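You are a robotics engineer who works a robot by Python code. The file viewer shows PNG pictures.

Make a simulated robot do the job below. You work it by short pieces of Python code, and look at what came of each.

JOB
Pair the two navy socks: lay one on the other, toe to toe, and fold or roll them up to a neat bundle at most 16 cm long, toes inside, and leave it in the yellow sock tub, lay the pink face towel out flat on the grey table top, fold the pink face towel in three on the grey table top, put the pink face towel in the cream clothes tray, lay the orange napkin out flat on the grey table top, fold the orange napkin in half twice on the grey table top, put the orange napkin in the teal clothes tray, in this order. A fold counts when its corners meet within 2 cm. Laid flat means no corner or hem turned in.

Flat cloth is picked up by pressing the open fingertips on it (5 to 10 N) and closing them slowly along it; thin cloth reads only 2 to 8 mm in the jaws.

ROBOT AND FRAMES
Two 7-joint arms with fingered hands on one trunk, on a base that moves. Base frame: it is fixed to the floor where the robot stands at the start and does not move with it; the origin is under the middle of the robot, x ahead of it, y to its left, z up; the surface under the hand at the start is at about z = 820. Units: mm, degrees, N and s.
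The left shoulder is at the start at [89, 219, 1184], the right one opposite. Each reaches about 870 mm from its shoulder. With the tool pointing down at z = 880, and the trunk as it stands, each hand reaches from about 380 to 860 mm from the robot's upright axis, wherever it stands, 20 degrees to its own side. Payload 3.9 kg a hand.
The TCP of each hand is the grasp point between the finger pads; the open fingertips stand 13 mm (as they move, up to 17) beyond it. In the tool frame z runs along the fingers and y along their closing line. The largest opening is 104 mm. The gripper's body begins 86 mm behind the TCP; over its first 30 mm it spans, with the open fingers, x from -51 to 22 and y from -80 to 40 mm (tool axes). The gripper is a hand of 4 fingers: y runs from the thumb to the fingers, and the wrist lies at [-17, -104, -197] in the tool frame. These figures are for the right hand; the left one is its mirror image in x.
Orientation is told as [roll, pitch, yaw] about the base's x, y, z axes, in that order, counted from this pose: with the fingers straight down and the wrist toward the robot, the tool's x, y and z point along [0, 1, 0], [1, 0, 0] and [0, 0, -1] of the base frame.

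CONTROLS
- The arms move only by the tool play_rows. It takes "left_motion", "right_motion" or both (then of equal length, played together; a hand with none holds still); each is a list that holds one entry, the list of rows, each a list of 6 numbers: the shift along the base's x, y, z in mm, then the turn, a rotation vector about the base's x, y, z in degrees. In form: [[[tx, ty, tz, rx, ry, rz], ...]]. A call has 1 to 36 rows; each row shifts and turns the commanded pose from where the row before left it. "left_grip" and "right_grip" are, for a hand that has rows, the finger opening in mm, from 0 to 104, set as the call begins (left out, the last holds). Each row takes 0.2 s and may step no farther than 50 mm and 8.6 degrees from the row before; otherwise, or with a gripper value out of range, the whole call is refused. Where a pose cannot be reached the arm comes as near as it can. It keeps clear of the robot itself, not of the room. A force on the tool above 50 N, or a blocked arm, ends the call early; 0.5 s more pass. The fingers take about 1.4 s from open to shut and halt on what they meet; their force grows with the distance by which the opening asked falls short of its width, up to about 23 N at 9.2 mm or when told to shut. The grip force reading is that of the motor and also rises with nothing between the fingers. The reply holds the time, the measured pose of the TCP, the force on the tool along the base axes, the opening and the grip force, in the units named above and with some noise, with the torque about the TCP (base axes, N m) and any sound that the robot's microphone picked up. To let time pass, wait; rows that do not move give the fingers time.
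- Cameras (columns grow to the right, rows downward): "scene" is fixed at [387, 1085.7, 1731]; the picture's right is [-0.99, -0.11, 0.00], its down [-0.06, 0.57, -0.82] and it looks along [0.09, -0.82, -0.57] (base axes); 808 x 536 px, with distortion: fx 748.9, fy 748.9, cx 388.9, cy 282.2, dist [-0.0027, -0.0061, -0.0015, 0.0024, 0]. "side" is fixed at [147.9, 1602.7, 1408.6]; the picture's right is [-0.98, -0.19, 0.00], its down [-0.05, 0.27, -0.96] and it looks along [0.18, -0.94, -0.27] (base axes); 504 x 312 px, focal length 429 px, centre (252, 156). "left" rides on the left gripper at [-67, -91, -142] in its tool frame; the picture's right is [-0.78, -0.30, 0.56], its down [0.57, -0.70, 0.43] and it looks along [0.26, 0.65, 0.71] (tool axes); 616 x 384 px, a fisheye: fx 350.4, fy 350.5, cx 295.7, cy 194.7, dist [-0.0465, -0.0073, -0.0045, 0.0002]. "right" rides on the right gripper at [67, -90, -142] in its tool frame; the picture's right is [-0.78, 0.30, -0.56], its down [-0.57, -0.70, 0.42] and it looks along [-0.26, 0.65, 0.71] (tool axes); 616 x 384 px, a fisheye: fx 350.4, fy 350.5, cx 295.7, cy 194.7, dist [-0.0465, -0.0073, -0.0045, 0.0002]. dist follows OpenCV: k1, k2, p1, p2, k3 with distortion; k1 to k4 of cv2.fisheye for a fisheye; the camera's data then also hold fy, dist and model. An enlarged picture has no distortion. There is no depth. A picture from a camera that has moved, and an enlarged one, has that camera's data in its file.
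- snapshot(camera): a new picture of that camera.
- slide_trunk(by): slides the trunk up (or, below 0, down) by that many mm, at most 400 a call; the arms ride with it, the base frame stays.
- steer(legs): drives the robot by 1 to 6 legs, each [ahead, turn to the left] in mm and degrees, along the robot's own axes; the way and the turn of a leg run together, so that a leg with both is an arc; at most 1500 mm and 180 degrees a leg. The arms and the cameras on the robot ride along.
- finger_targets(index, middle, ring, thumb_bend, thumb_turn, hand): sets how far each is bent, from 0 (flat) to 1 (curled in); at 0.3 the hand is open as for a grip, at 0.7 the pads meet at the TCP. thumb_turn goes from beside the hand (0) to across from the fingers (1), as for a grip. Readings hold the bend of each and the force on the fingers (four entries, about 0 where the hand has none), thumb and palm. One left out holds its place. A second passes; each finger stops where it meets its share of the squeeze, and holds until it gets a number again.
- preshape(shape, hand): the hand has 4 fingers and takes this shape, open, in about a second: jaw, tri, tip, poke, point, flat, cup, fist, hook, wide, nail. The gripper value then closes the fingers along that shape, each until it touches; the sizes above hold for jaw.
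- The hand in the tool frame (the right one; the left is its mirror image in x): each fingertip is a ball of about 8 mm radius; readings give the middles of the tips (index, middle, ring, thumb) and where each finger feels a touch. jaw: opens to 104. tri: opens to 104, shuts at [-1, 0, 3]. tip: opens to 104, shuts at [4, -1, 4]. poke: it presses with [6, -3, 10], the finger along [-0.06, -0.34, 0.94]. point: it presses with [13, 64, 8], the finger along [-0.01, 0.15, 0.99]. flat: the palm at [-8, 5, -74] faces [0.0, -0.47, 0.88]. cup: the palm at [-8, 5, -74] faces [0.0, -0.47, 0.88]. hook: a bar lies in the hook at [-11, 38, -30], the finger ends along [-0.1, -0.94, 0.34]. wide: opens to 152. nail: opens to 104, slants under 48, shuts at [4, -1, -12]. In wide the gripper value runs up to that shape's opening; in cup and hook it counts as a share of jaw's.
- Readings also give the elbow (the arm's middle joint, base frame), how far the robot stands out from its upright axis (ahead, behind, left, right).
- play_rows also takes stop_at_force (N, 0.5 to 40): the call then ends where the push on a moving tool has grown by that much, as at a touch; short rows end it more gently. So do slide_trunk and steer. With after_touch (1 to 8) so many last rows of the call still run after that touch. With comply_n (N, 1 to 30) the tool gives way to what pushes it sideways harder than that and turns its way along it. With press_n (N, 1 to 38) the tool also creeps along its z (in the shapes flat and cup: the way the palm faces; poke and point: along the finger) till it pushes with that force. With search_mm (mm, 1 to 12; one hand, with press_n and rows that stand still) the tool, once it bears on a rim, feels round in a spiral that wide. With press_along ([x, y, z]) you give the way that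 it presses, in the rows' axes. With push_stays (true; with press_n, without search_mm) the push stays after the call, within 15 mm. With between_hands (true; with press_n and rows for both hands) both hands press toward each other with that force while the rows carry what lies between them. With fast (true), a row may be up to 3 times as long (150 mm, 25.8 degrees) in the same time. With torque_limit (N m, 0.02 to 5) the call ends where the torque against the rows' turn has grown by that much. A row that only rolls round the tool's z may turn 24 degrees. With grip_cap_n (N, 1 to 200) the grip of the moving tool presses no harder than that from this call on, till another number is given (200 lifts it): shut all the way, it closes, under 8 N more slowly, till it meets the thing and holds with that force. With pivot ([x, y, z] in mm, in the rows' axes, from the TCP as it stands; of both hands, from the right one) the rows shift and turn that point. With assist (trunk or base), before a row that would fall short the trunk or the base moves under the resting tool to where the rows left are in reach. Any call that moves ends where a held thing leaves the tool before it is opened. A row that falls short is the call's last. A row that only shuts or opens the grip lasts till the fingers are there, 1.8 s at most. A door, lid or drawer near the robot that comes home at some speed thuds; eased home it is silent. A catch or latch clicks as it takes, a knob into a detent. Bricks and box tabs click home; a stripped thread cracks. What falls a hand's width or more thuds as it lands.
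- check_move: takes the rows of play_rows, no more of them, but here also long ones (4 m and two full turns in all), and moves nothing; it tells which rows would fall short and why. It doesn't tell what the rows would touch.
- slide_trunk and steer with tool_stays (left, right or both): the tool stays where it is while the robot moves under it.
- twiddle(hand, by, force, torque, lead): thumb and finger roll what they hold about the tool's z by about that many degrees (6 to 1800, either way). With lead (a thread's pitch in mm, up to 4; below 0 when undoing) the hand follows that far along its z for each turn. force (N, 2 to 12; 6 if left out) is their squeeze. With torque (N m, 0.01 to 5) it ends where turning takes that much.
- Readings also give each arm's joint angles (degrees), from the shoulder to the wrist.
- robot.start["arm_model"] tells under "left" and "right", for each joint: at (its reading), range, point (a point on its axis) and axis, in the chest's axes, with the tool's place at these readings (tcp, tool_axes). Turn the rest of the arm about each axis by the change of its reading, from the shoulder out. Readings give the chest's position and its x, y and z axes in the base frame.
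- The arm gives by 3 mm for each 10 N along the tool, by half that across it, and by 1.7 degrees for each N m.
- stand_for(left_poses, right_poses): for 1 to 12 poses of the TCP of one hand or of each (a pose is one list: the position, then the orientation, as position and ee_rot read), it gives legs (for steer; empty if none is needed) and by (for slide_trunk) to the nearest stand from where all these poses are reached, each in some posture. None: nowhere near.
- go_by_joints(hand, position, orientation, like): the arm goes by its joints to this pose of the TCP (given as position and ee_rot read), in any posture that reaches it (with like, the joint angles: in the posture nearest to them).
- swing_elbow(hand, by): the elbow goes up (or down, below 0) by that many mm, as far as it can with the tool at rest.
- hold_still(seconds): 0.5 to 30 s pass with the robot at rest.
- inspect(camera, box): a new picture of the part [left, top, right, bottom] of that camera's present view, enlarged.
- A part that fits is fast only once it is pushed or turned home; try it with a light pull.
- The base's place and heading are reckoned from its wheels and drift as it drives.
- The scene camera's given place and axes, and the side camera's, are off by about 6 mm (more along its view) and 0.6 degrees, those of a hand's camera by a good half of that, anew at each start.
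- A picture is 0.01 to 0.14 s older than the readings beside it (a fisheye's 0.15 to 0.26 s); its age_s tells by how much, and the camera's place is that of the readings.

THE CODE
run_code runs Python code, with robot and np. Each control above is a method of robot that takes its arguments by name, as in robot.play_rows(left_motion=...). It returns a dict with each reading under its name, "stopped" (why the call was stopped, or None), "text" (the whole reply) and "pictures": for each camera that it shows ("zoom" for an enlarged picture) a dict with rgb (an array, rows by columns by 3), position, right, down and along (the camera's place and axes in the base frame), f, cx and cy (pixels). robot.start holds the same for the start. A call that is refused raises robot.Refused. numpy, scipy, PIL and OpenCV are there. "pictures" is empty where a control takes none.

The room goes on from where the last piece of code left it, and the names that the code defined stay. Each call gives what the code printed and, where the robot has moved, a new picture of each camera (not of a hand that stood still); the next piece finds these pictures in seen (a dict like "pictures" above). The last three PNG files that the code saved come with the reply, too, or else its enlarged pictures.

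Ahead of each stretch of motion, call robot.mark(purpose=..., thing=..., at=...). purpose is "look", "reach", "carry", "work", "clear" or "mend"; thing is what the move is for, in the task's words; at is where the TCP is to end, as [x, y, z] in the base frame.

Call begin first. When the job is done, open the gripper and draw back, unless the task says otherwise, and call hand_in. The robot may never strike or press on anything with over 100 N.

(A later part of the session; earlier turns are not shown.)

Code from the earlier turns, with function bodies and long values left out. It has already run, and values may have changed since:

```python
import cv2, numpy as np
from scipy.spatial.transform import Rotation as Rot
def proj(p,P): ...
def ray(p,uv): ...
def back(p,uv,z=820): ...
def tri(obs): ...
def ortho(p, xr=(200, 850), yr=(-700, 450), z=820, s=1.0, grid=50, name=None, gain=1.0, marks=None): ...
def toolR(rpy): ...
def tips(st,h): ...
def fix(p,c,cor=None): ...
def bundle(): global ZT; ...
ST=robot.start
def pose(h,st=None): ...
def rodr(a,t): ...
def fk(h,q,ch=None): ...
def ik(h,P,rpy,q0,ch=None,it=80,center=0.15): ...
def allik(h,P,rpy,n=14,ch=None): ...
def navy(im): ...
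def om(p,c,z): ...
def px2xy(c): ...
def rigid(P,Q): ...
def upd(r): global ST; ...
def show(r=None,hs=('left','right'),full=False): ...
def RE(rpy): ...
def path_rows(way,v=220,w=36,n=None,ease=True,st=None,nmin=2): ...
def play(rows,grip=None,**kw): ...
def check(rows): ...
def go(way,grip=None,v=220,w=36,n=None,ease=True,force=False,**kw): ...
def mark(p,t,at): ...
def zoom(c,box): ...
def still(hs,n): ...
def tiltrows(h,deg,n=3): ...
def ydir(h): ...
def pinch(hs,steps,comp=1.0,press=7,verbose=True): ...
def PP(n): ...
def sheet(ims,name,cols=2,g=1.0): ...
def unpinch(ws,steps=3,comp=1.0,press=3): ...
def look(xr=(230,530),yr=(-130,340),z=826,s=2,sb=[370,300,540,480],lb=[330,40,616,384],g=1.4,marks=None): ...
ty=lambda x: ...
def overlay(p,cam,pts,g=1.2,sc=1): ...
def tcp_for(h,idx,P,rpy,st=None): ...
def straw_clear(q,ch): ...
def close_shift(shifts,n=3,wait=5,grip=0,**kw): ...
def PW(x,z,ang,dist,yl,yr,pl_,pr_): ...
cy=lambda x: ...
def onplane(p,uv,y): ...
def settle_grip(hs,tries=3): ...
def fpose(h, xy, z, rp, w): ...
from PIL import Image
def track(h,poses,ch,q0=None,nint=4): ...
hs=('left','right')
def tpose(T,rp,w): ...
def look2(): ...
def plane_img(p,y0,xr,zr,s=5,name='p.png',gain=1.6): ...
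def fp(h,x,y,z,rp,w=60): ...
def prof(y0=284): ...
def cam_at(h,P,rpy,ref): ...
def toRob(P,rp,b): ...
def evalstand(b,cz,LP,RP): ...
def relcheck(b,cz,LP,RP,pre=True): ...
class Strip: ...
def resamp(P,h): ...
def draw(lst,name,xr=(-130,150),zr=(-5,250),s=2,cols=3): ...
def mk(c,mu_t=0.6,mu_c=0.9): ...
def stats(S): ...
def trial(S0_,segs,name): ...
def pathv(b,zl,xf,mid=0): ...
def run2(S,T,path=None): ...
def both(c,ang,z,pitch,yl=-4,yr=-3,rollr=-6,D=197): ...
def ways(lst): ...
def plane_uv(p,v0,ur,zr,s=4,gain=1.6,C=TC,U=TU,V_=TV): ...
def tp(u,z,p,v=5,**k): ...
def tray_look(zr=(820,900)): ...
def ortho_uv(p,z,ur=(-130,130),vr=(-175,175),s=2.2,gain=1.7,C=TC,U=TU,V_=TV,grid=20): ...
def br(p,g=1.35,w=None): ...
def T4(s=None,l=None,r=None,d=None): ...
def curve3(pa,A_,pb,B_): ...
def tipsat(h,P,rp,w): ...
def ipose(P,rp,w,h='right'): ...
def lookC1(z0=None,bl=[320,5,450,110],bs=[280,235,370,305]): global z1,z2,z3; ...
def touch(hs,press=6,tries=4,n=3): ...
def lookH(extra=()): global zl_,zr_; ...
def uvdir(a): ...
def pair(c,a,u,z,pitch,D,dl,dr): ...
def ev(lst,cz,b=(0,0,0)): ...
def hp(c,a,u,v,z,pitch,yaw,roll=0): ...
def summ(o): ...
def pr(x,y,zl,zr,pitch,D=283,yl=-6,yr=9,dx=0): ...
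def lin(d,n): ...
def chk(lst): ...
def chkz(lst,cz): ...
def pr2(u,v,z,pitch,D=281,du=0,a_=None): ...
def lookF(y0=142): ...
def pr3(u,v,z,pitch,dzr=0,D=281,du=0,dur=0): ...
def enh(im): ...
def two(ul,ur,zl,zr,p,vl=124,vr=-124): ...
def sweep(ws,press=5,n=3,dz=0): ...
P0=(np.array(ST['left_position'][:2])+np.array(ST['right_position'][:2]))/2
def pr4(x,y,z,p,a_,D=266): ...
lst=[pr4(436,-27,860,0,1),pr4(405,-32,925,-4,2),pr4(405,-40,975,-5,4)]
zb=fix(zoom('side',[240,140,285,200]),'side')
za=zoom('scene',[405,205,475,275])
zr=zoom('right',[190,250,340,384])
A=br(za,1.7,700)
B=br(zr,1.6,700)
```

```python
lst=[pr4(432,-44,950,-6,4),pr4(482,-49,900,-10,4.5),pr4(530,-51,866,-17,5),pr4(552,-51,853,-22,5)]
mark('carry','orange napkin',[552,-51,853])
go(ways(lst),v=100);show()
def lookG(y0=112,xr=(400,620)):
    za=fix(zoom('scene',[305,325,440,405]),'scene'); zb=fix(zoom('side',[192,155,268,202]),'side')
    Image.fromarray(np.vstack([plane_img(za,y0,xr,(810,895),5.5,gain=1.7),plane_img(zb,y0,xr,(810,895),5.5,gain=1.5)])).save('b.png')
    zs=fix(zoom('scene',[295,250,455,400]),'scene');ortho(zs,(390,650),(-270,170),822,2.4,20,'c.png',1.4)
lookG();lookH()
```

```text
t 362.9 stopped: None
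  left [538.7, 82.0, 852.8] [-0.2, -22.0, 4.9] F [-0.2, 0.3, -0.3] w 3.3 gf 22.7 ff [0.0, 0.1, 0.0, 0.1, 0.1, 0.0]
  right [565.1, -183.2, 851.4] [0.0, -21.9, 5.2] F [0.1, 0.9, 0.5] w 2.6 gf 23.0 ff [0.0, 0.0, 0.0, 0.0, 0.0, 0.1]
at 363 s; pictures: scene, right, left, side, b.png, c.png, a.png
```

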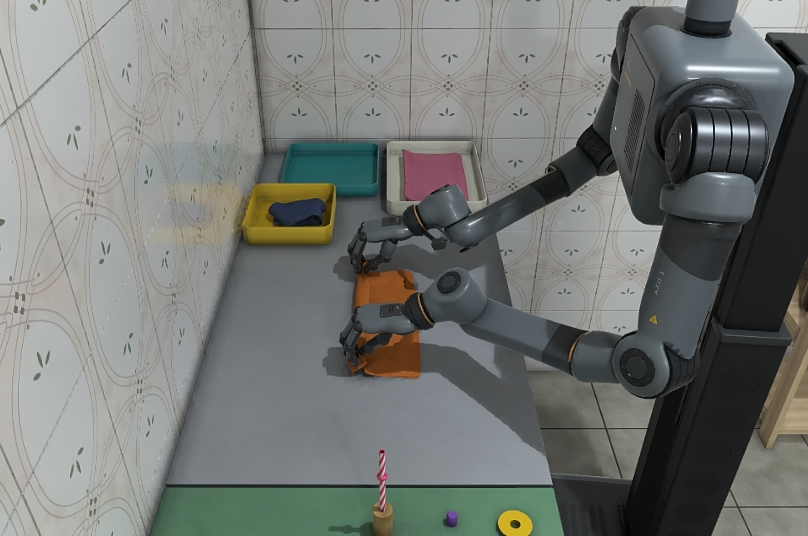

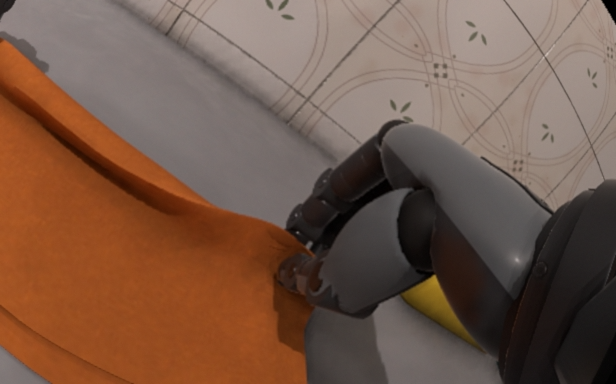

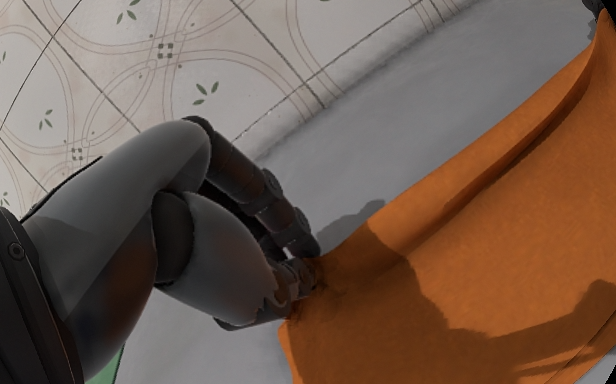

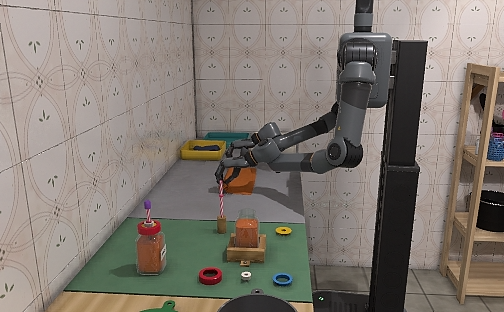

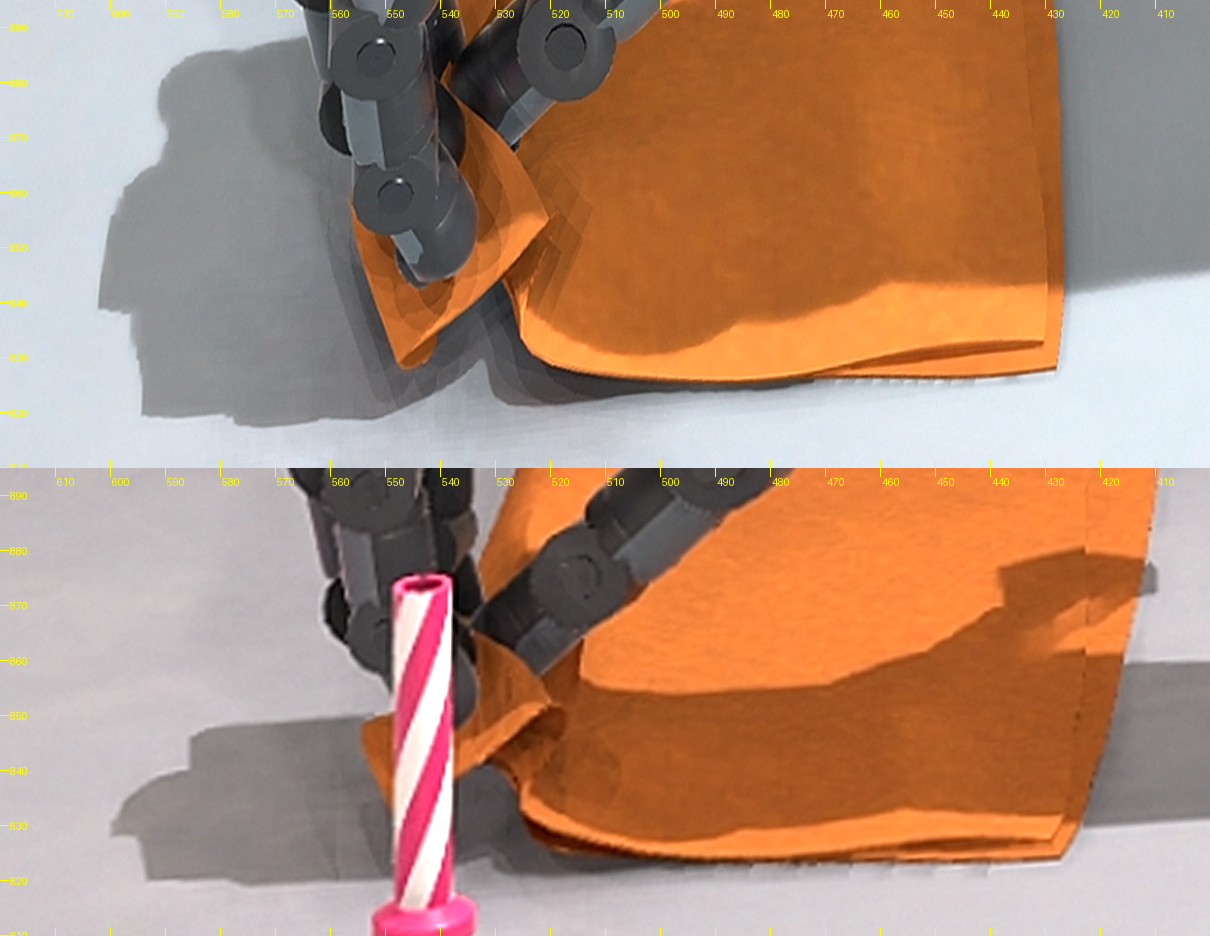

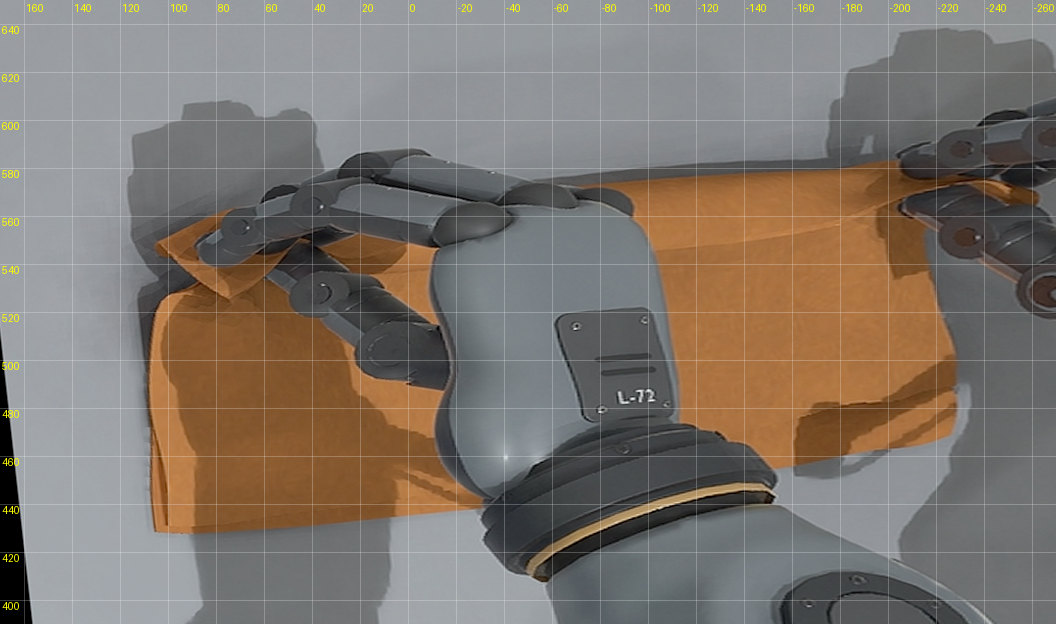

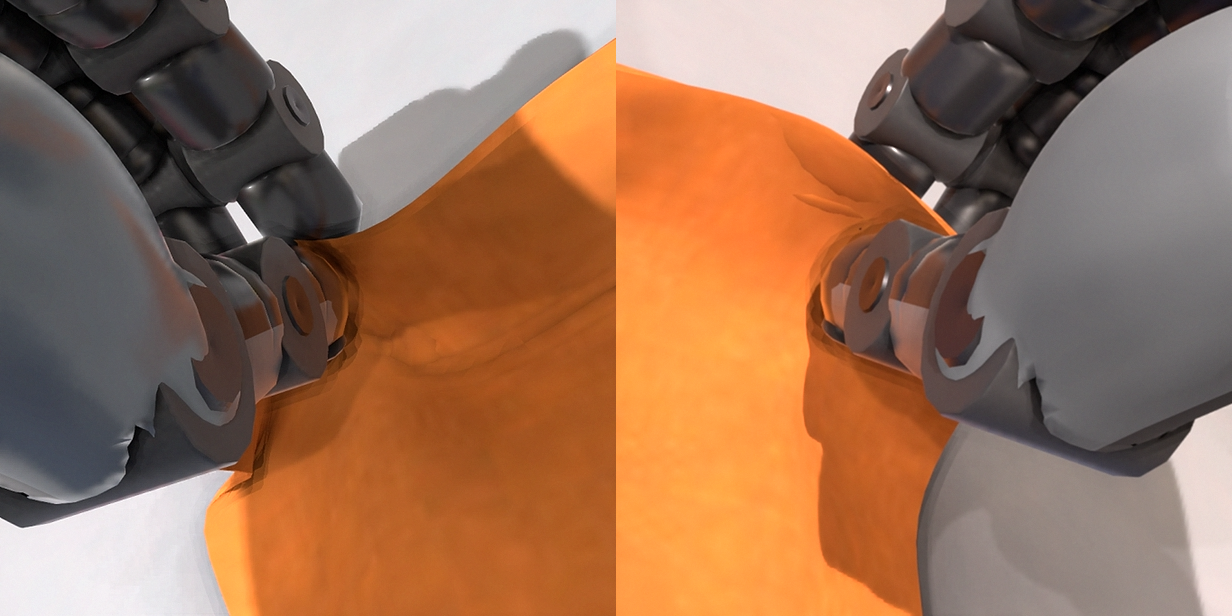

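```python
lst=[pr4(556,-51,843,-16,5),pr4(554,-51,837,-5,5),pr4(555,-51,834,5,5)]
mark('carry','orange napkin',[555,-51,834])
go(ways(lst),v=60,w=26)
touch(hs,4);show()
print({h:tips(ST,h).round(1).tolist() for h in hs},[ST[h+'_torque'] for h in hs])
lookG();lookH()
za=zoom('scene',[335,245,395,290]);Image.fromarray(np.hstack([np.array(Image.open('a.png'))[:533,:],br(za,1.7,800)[:533]])).save('a.png')
```

```text
t 365.8 stopped: None
  left [543.2, 79.6, 832.5] [0.3, 4.5, 5.0] F [1.3, 0.4, 2.3] w 3.3 gf 22.8 ff [0.0, 0.0, 0.1, 0.0, 0.0, 0.1]
  right [567.3, -184.6, 834.4] [-0.2, 4.8, 5.2] F [-0.3, -0.8, 5.0] w 2.6 gf 23.0 ff [0.1, 0.1, 0.0, 0.0, 0.1, 0.0]
{'left': [[551.2, 73.3, 829.0], [548.5, 91.0, 829.2], [543.4, 110.0, 831.4], [538.3, 79.3, 832.3]], 'right': [[574.9, -176.6, 830.1], [576.1, -195.0, 831.0], [574.6, -213.8, 833.9], [560.6, -184.1, 834.4]]} [[-0.02, -0.03, 0.03], [0.04, -0.03, 0.01]]
at 366 s; pictures: scene, right, left, side, b.png, c.png
```

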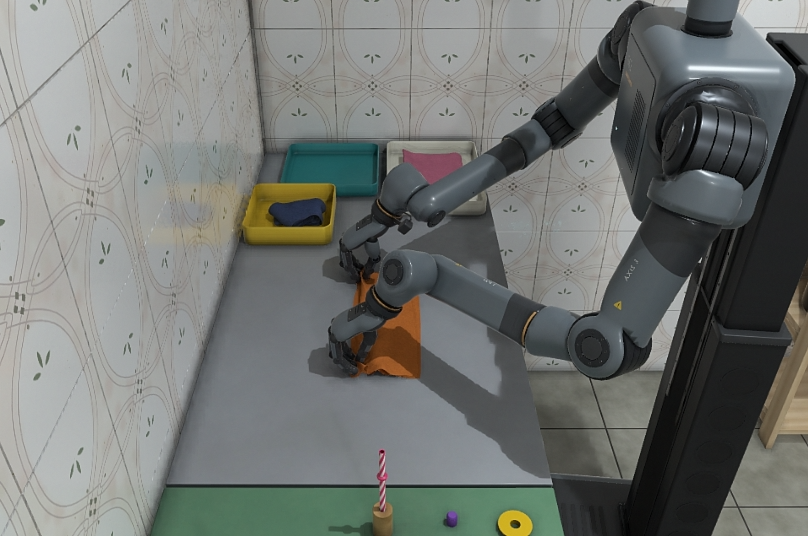

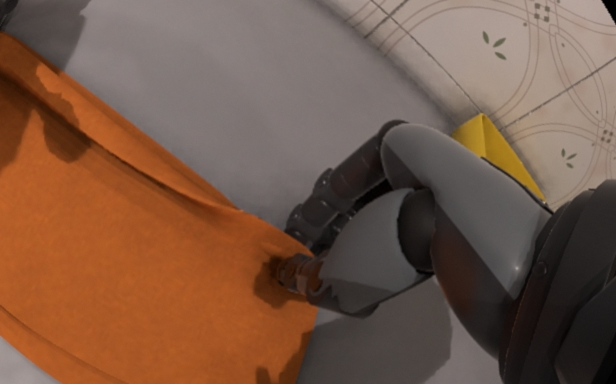

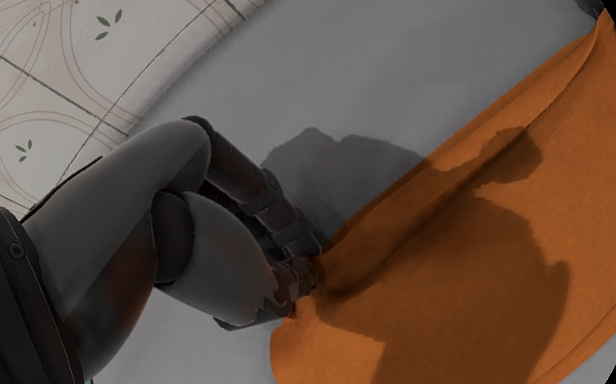

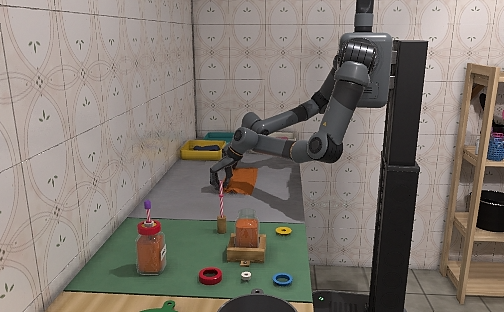

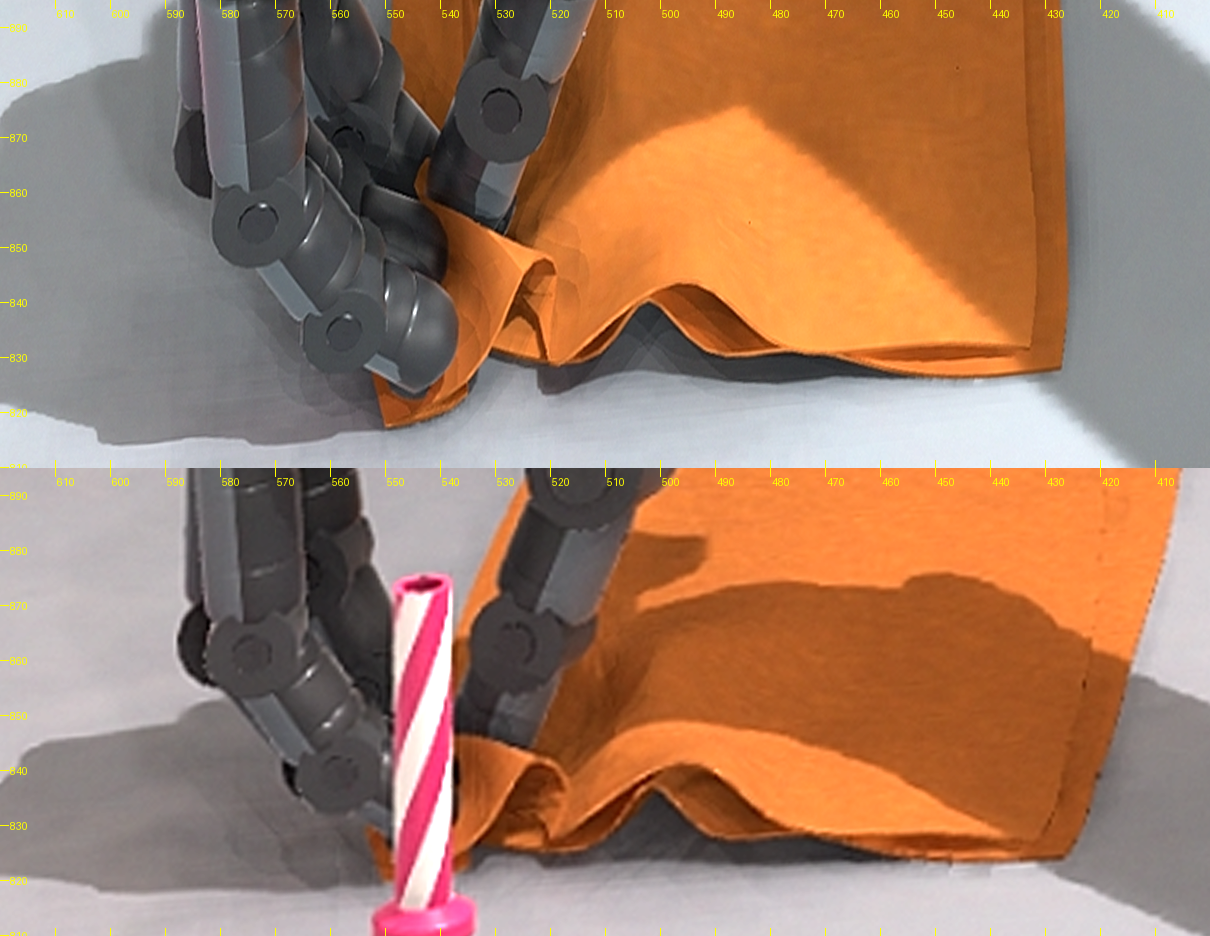

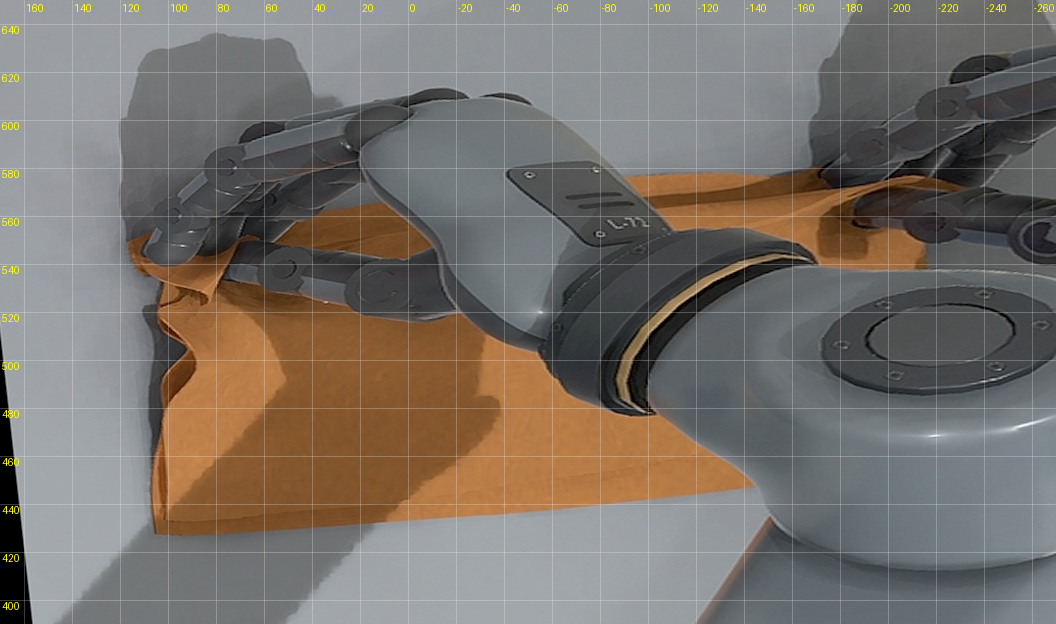

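```python
U,V=uvdir(5)
mark('work','orange napkin',[585,-48,836])
play({h:lin(np.r_[U*12,0],3) for h in hs},press_n=4.5);show()
play({h:lin(np.r_[U*9,0.5],3) for h in hs},grip={h:20 for h in hs},press_n=4.5);show()
play({h:lin(np.r_[U*9,0.5],3) for h in hs},grip={h:36 for h in hs},press_n=4.5);show()
print({h:tips(ST,h).round(1).tolist() for h in hs},[ST[h+'_torque'] for h in hs])
lookG();lookH()
```

```text
t 366.8 stopped: None
  left [555.2, 80.7, 832.7] [0.3, 4.6, 5.0] F [-1.4, -0.6, 6.2] w 3.3 gf 23.2 ff [0.0, 0.0, 0.0, 0.1, 0.0, 0.1]
  right [577.8, -182.4, 834.0] [-0.1, 4.9, 5.2] F [-1.2, 0.1, 4.8] w 2.6 gf 23.1 ff [0.0, 0.0, 0.0, 0.1, 0.0, 0.1]
t 367.9 stopped: None
  left [563.6, 82.5, 835.3] [0.3, 4.4, 5.0] F [-1.6, -0.1, 6.1] w 21.4 gf 0.1 ff [0.1, 0.0, 0.0, 0.0, 0.0, 0.0]
  right [587.4, -182.3, 834.9] [-0.2, 4.8, 5.2] F [-1.4, -0.2, 4.9] w 22.7 gf 0.0 ff [0.0, 0.0, 0.1, 0.0, 0.0, 0.0]
t 369.0 stopped: None
  left [572.7, 83.7, 836.4] [0.4, 4.4, 5.0] F [1.0, 0.5, 2.8] w 38.3 gf 11.3 ff [0.0, 0.0, 0.0, 0.0, 0.1, 0.0]
  right [597.1, -180.2, 835.7] [-0.2, 4.5, 5.1] F [-0.7, -0.3, 6.4] w 38.4 gf 0.1 ff [0.0, 0.0, 0.0, 0.0, 0.0, 0.1]
{'left': [[603.0, 76.4, 829.6], [600.1, 98.1, 831.3], [594.5, 116.9, 833.8], [552.8, 81.3, 835.4]], 'right': [[624.8, -169.1, 829.3], [626.0, -188.6, 829.1], [625.4, -209.7, 833.5], [569.6, -183.0, 834.6]]} [[0.04, -0.13, 0.0], [0.05, -0.23, 0.01]]
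at 370 s; pictures: scene, right, left, side, b.png, c.png, a.png
```

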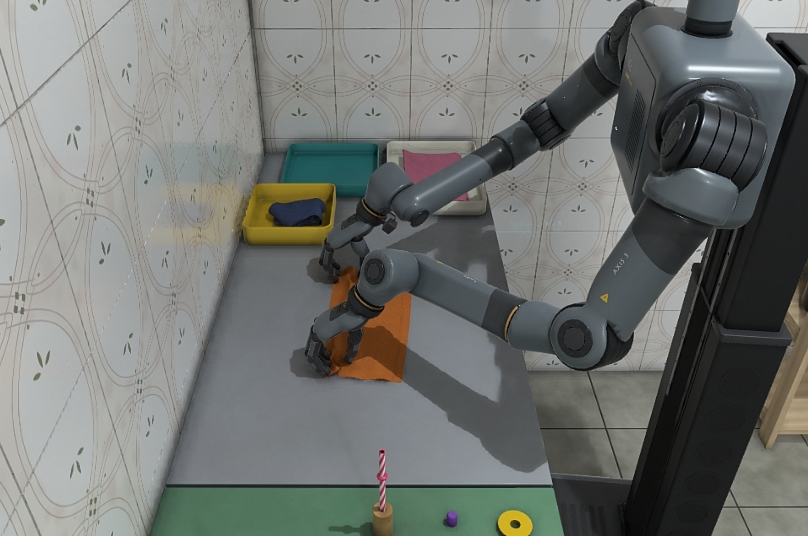

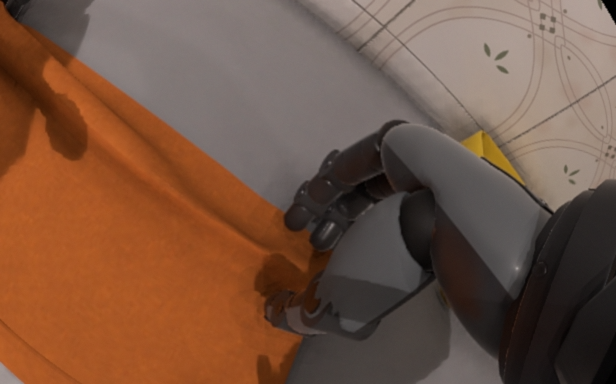

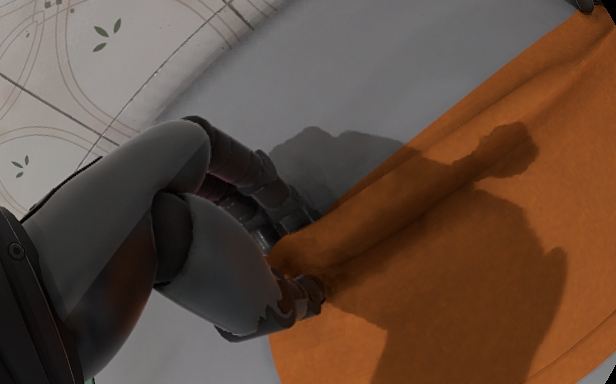

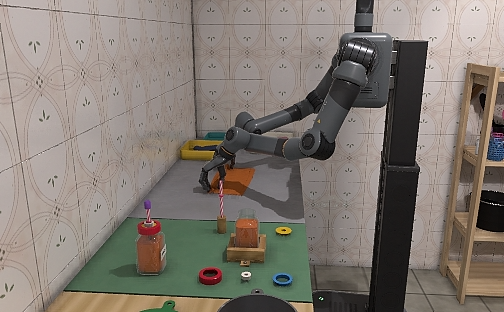

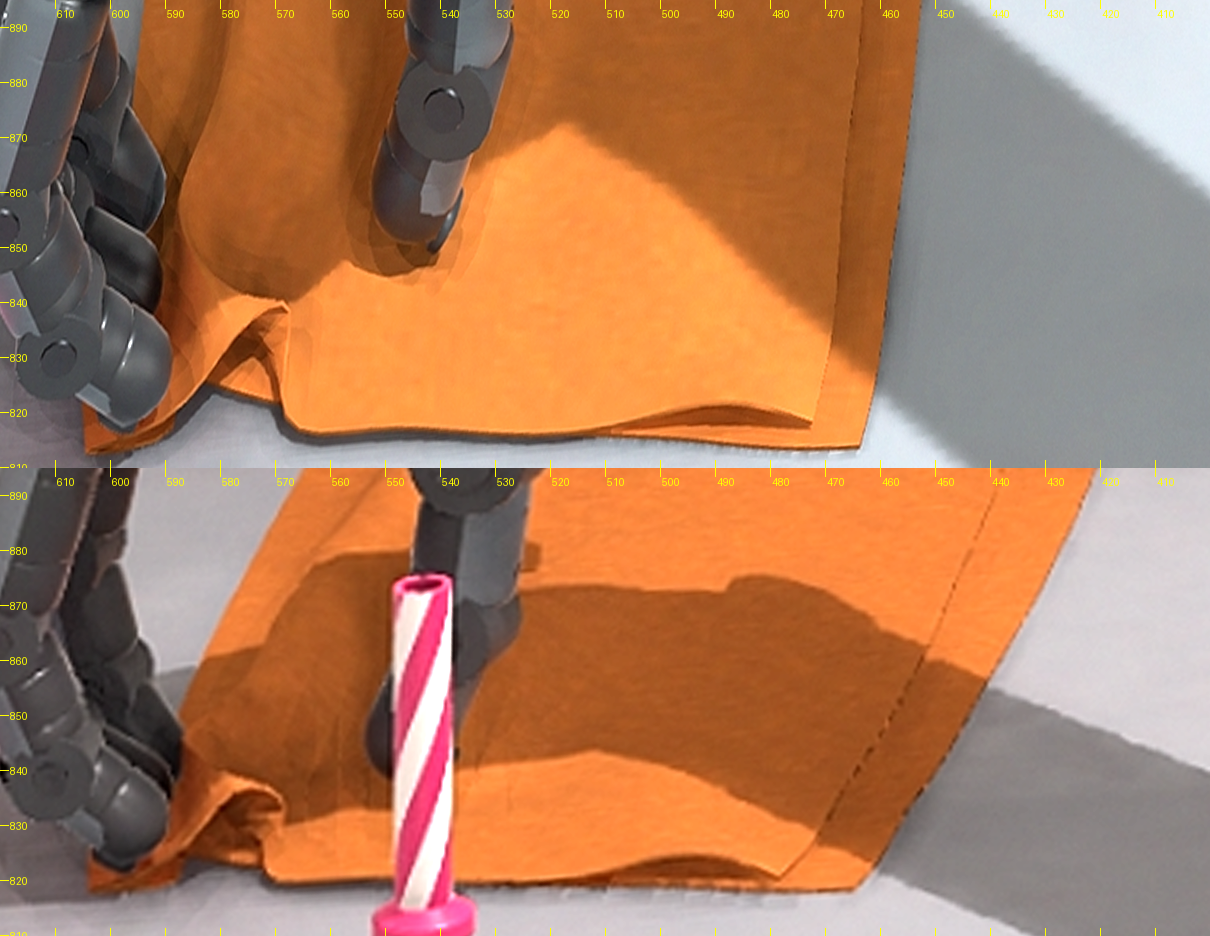

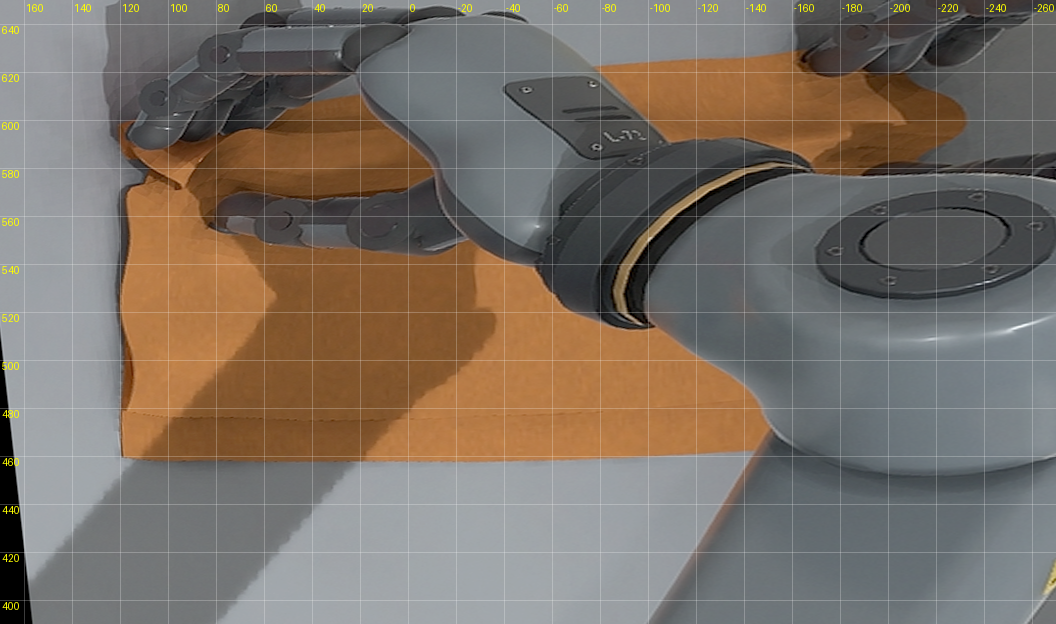

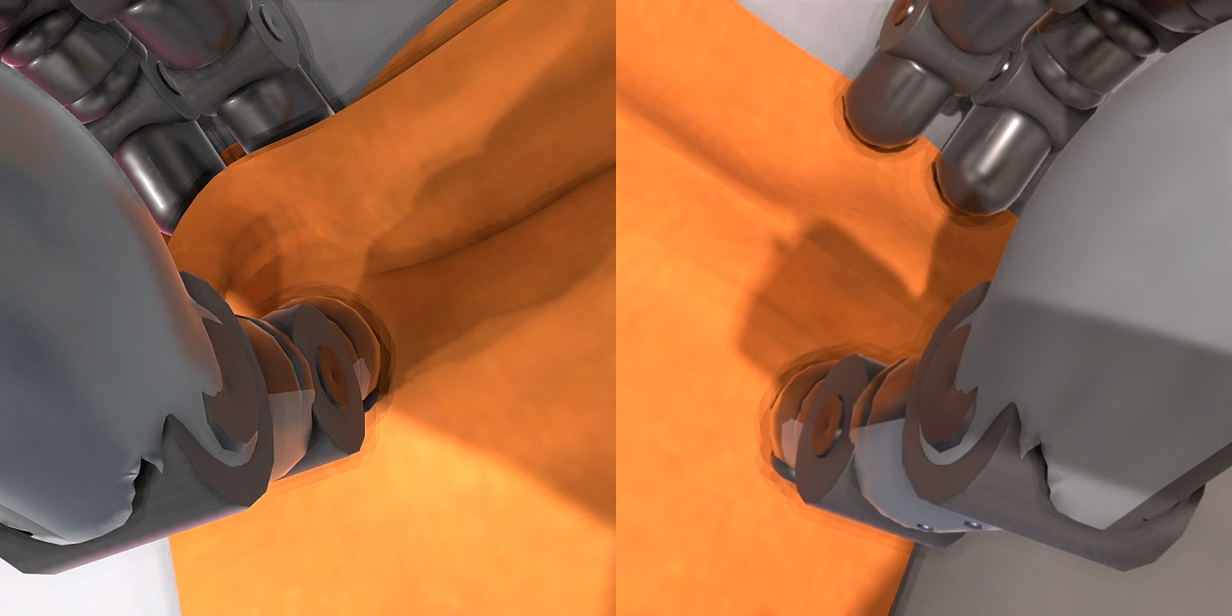

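```python
upd(robot.hold_still(seconds=0.5));show()
print({h:tips(ST,h).round(1).tolist() for h in hs},[ST[h+'_torque'] for h in hs])
lookG(120,(430,650));lookH()
```

```text
t 370.4 stopped: None
  left [574.1, 83.2, 836.3] [0.4, 4.5, 5.0] F [0.7, 0.3, 4.0] w 27.0 gf 0.2 ff [0.0, 0.0, 0.0, 0.1, 0.0, 0.1]
  right [598.0, -181.8, 834.6] [-0.3, 4.5, 5.1] F [1.0, 0.1, 4.3] w 36.0 gf 0.0 ff [0.0, 0.1, 0.0, 0.0, 0.0, 0.0]
{'left': [[598.8, 76.0, 830.3], [595.9, 96.7, 831.2], [590.4, 116.3, 834.6], [556.6, 81.8, 835.0]], 'right': [[621.4, -171.4, 829.0], [623.5, -190.6, 829.2], [626.3, -211.3, 832.5], [570.5, -184.6, 833.5]]} [[0.04, -0.11, -0.04], [-0.04, -0.09, 0.01]]
at 370 s; pictures: scene, side, b.png, c.png, a.png
```

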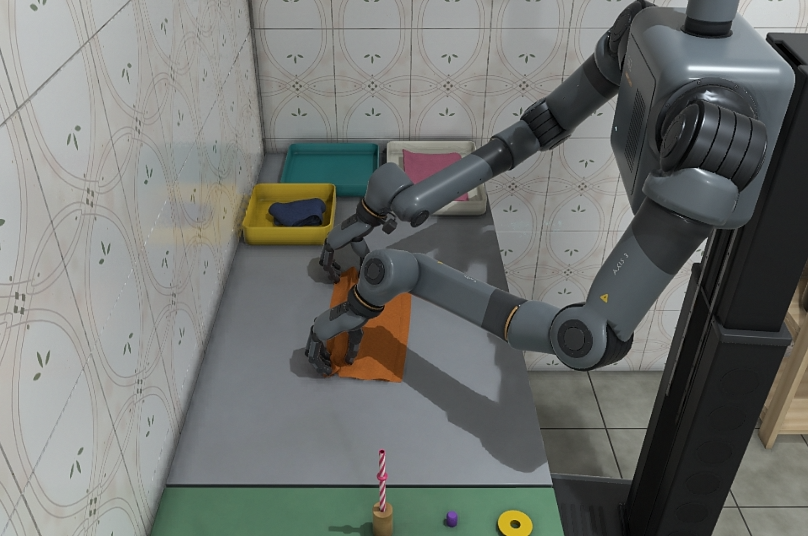

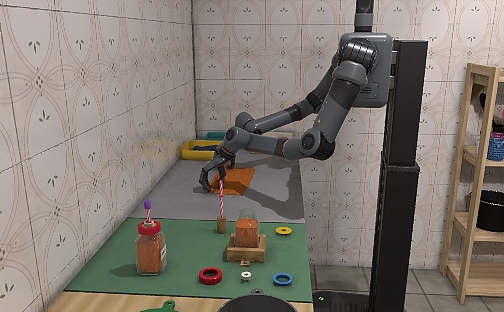

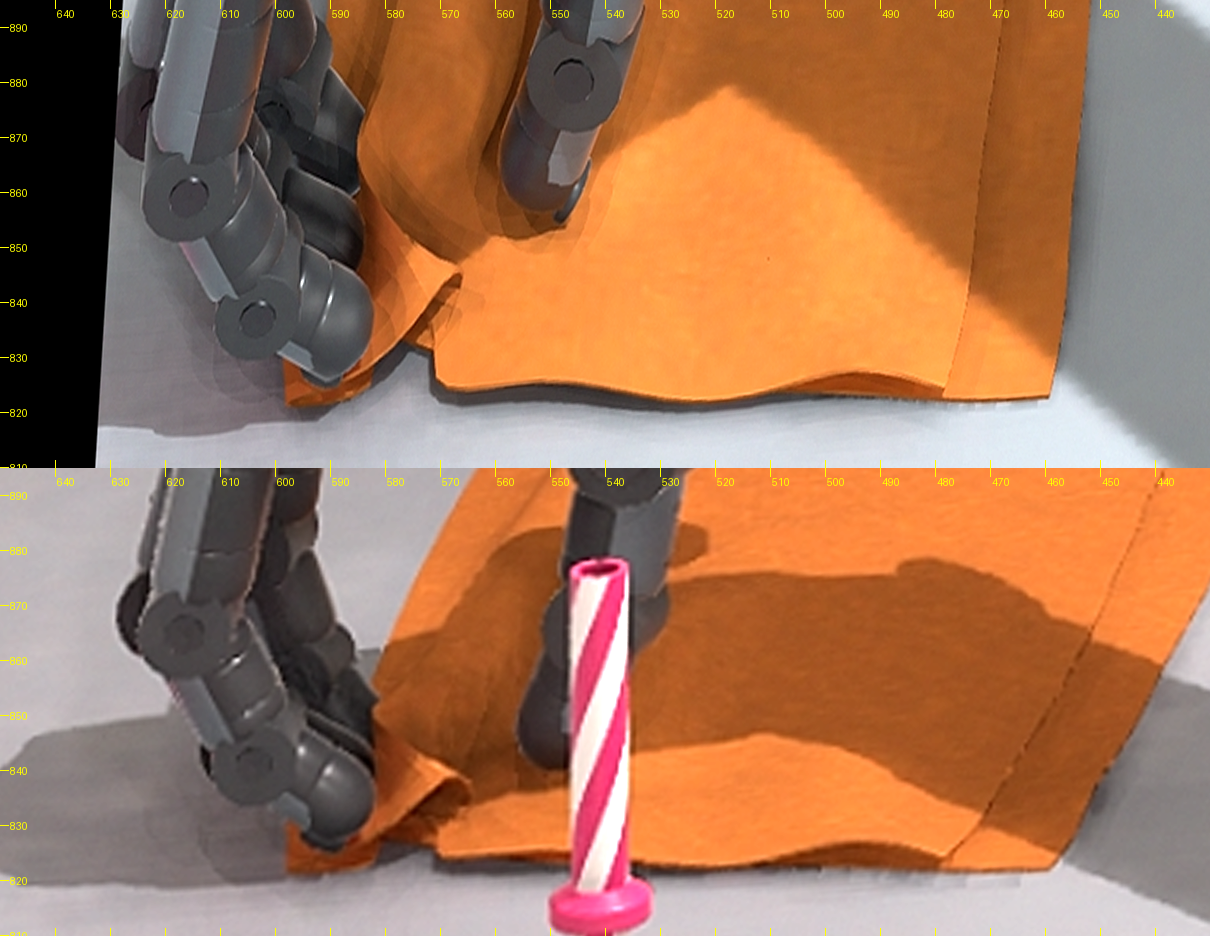

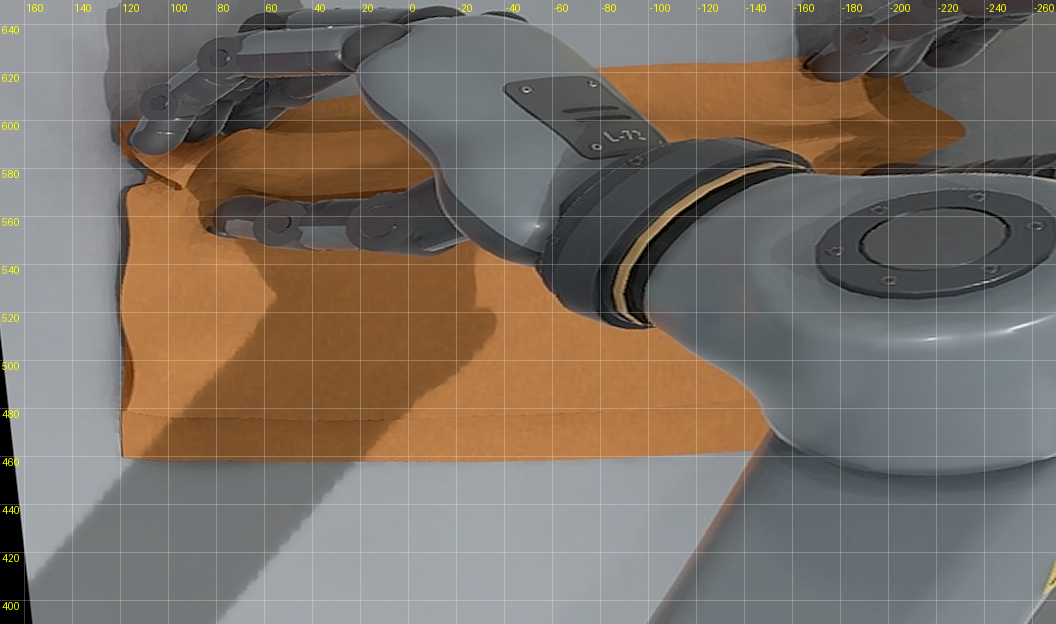

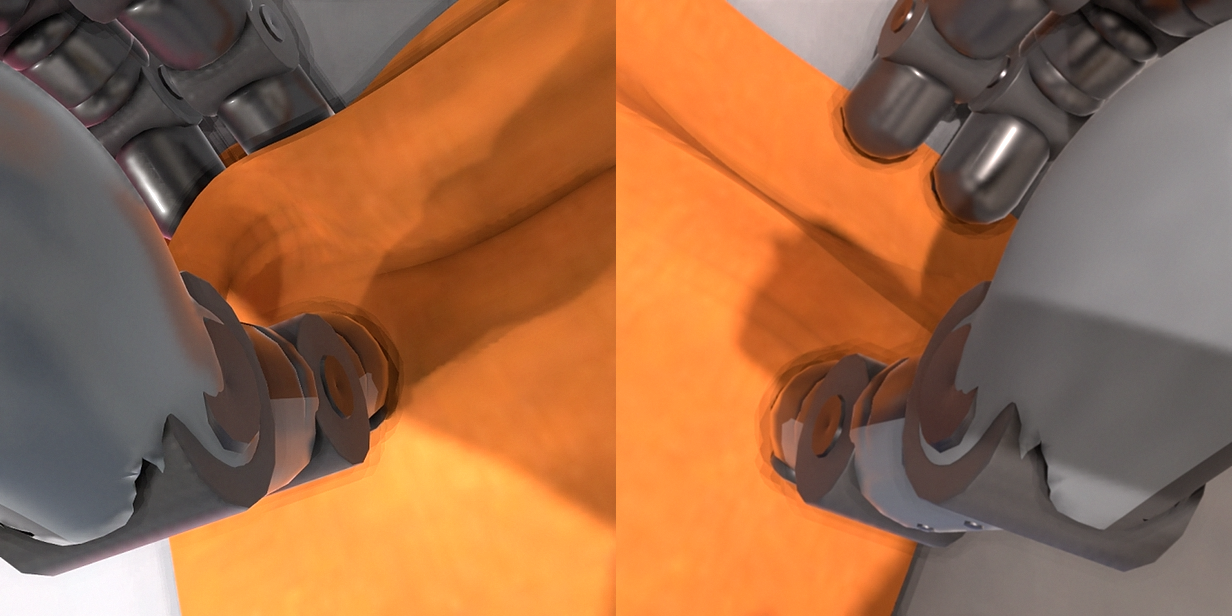

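```python
def share(h):
    T=tips(ST,h);P=np.array(ST[h+'_position']);U=ydir(h)*[1,1,0];U/=np.linalg.norm(U);Vv=np.cross([0,0,1],U)
    F=np.array(ST[h+'_contact_force']);tq=np.array(ST[h+'_torque'])@Vv*1000
    df=(T[:2].mean(0)-P)@U+2;dt=-(T[3]-P)@U+2
    tq+= 12*(F@U)
    Nt=(tq+F[2]*df)/(df+dt);return round(F[2]-Nt,1),round(Nt,1)
def tilt(dp,press=7,n=2):
    rows={}
    for h in hs:
        T=tips(ST,h);P=np.array(ST[h+'_position']);piv=T[:2].mean(0)-[0,0,8]
        U=ydir(h)*[1,1,0];U/=np.linalg.norm(U);Vv=np.cross([0,0,1],U)
        R=Rot.from_rotvec(Vv*dp[h],degrees=True);d=piv+R.apply(P-piv)-P
        rows[h]=np.vstack([np.tile(np.r_[d,Vv*dp[h]]/n,(n,1)),np.zeros((2,6))])
    play(rows,press_n=press)
print([ST[h+'_bend'] for h in hs],[share(h) for h in hs])
mark('work','orange napkin',[586,-49,834])
tilt({'left':-3.8,'right':-3.0},n=3);show();print([share(h) for h in hs],{h:tips(ST,h).round(1)[[0,1,3]].tolist() for h in hs},[ST[h+'_torque'] for h in hs])
```

```text
[[0.58, 0.59, 0.62, 0.63, 1.0], [0.57, 0.57, 0.56, 0.56, 1.0]] [(np.float64(4.1), np.float64(-0.1)), (np.float64(3.6), np.float64(0.7))]
t 371.7 stopped: None
  left [572.5, 84.1, 832.2] [0.0, 0.6, 5.0] F [-0.2, -0.3, 5.9] w 28.3 gf 0.1 ff [0.1, 0.0, 0.0, 0.0, 0.1, 0.1]
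  right [596.6, -181.3, 833.4] [-0.1, 1.2, 5.0] F [-0.4, -1.0, 7.7] w 35.9 gf 0.1 ff [0.0, 0.0, 0.0, 0.1, 0.0, 0.0]
[(np.float64(5.2), np.float64(0.7)), (np.float64(6.6), np.float64(1.1))] {'left': [[598.5, 77.6, 828.2], [594.6, 97.6, 828.6], [554.6, 81.9, 829.2]], 'right': [[621.8, -170.2, 829.2], [622.2, -190.6, 829.9], [569.2, -184.0, 830.7]]} [[0.02, -0.12, 0.0], [0.03, -0.14, -0.04]]
at 372 s; pictures: scene, right, left, side
```

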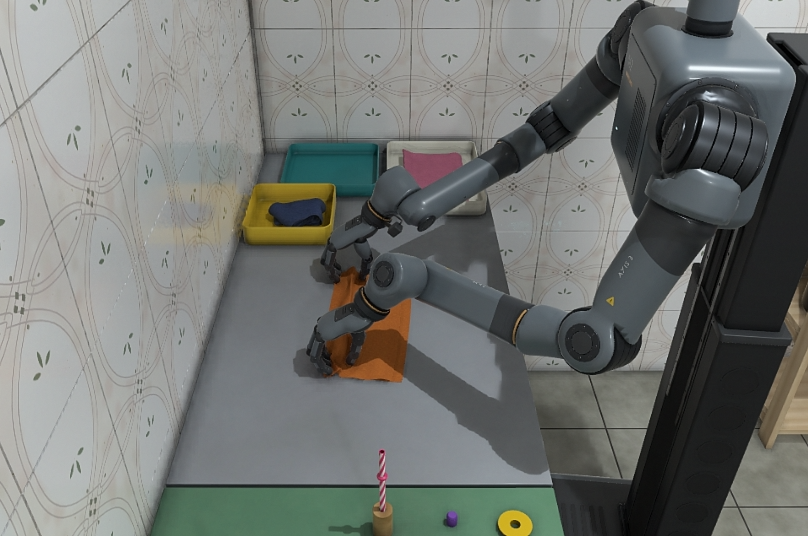

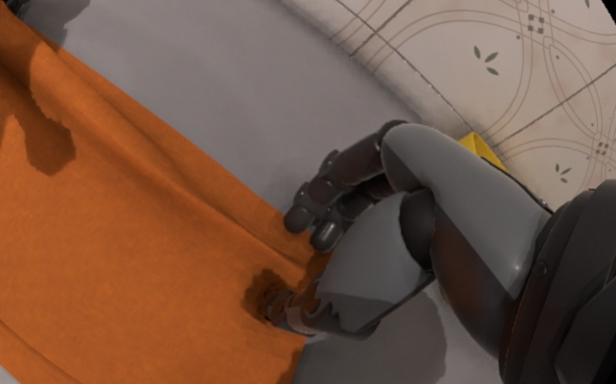

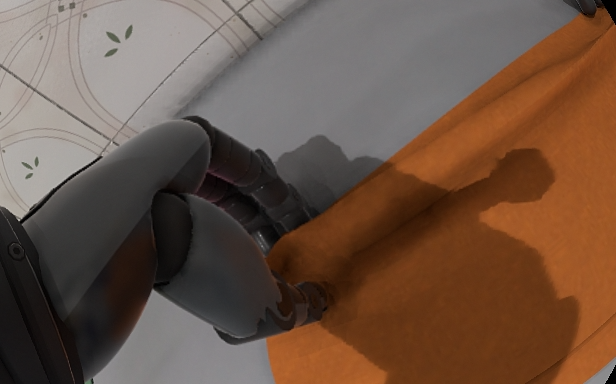

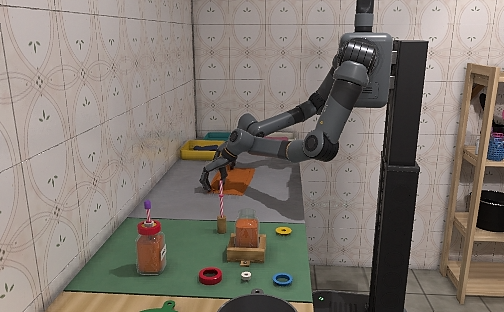

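```python
upd(robot.finger_targets(thumb_bend=0.42,hand='left'));show();print([share(h) for h in hs],{h:tips(ST,h).round(1)[[0,1,3]].tolist() for h in hs})
lookG(120,(420,640));lookH()
```

```text
t 372.6 stopped: None
  left [572.5, 84.1, 832.2] [0.1, 0.6, 5.0] F [1.0, 0.7, 5.7] w 55.5 gf 0.0 ff [0.1, 0.0, 0.0, 0.1, 0.0, 0.1]
  right [596.8, -181.3, 833.8] [-0.1, 1.2, 5.0] F [-1.1, -1.5, 7.9] w 34.7 gf 0.1 ff [0.1, 0.1, 0.0, 0.1, 0.0, 0.1]
[(np.float64(5.3), np.float64(0.4)), (np.float64(7.7), np.float64(0.2))] {'left': [[598.5, 77.6, 828.2], [594.6, 97.6, 828.6], [528.4, 84.0, 829.8]], 'right': [[621.2, -170.2, 829.2], [622.6, -190.5, 828.9], [569.4, -184.0, 831.1]]}
at 373 s; pictures: scene, left, side, b.png, c.png, a.png
```

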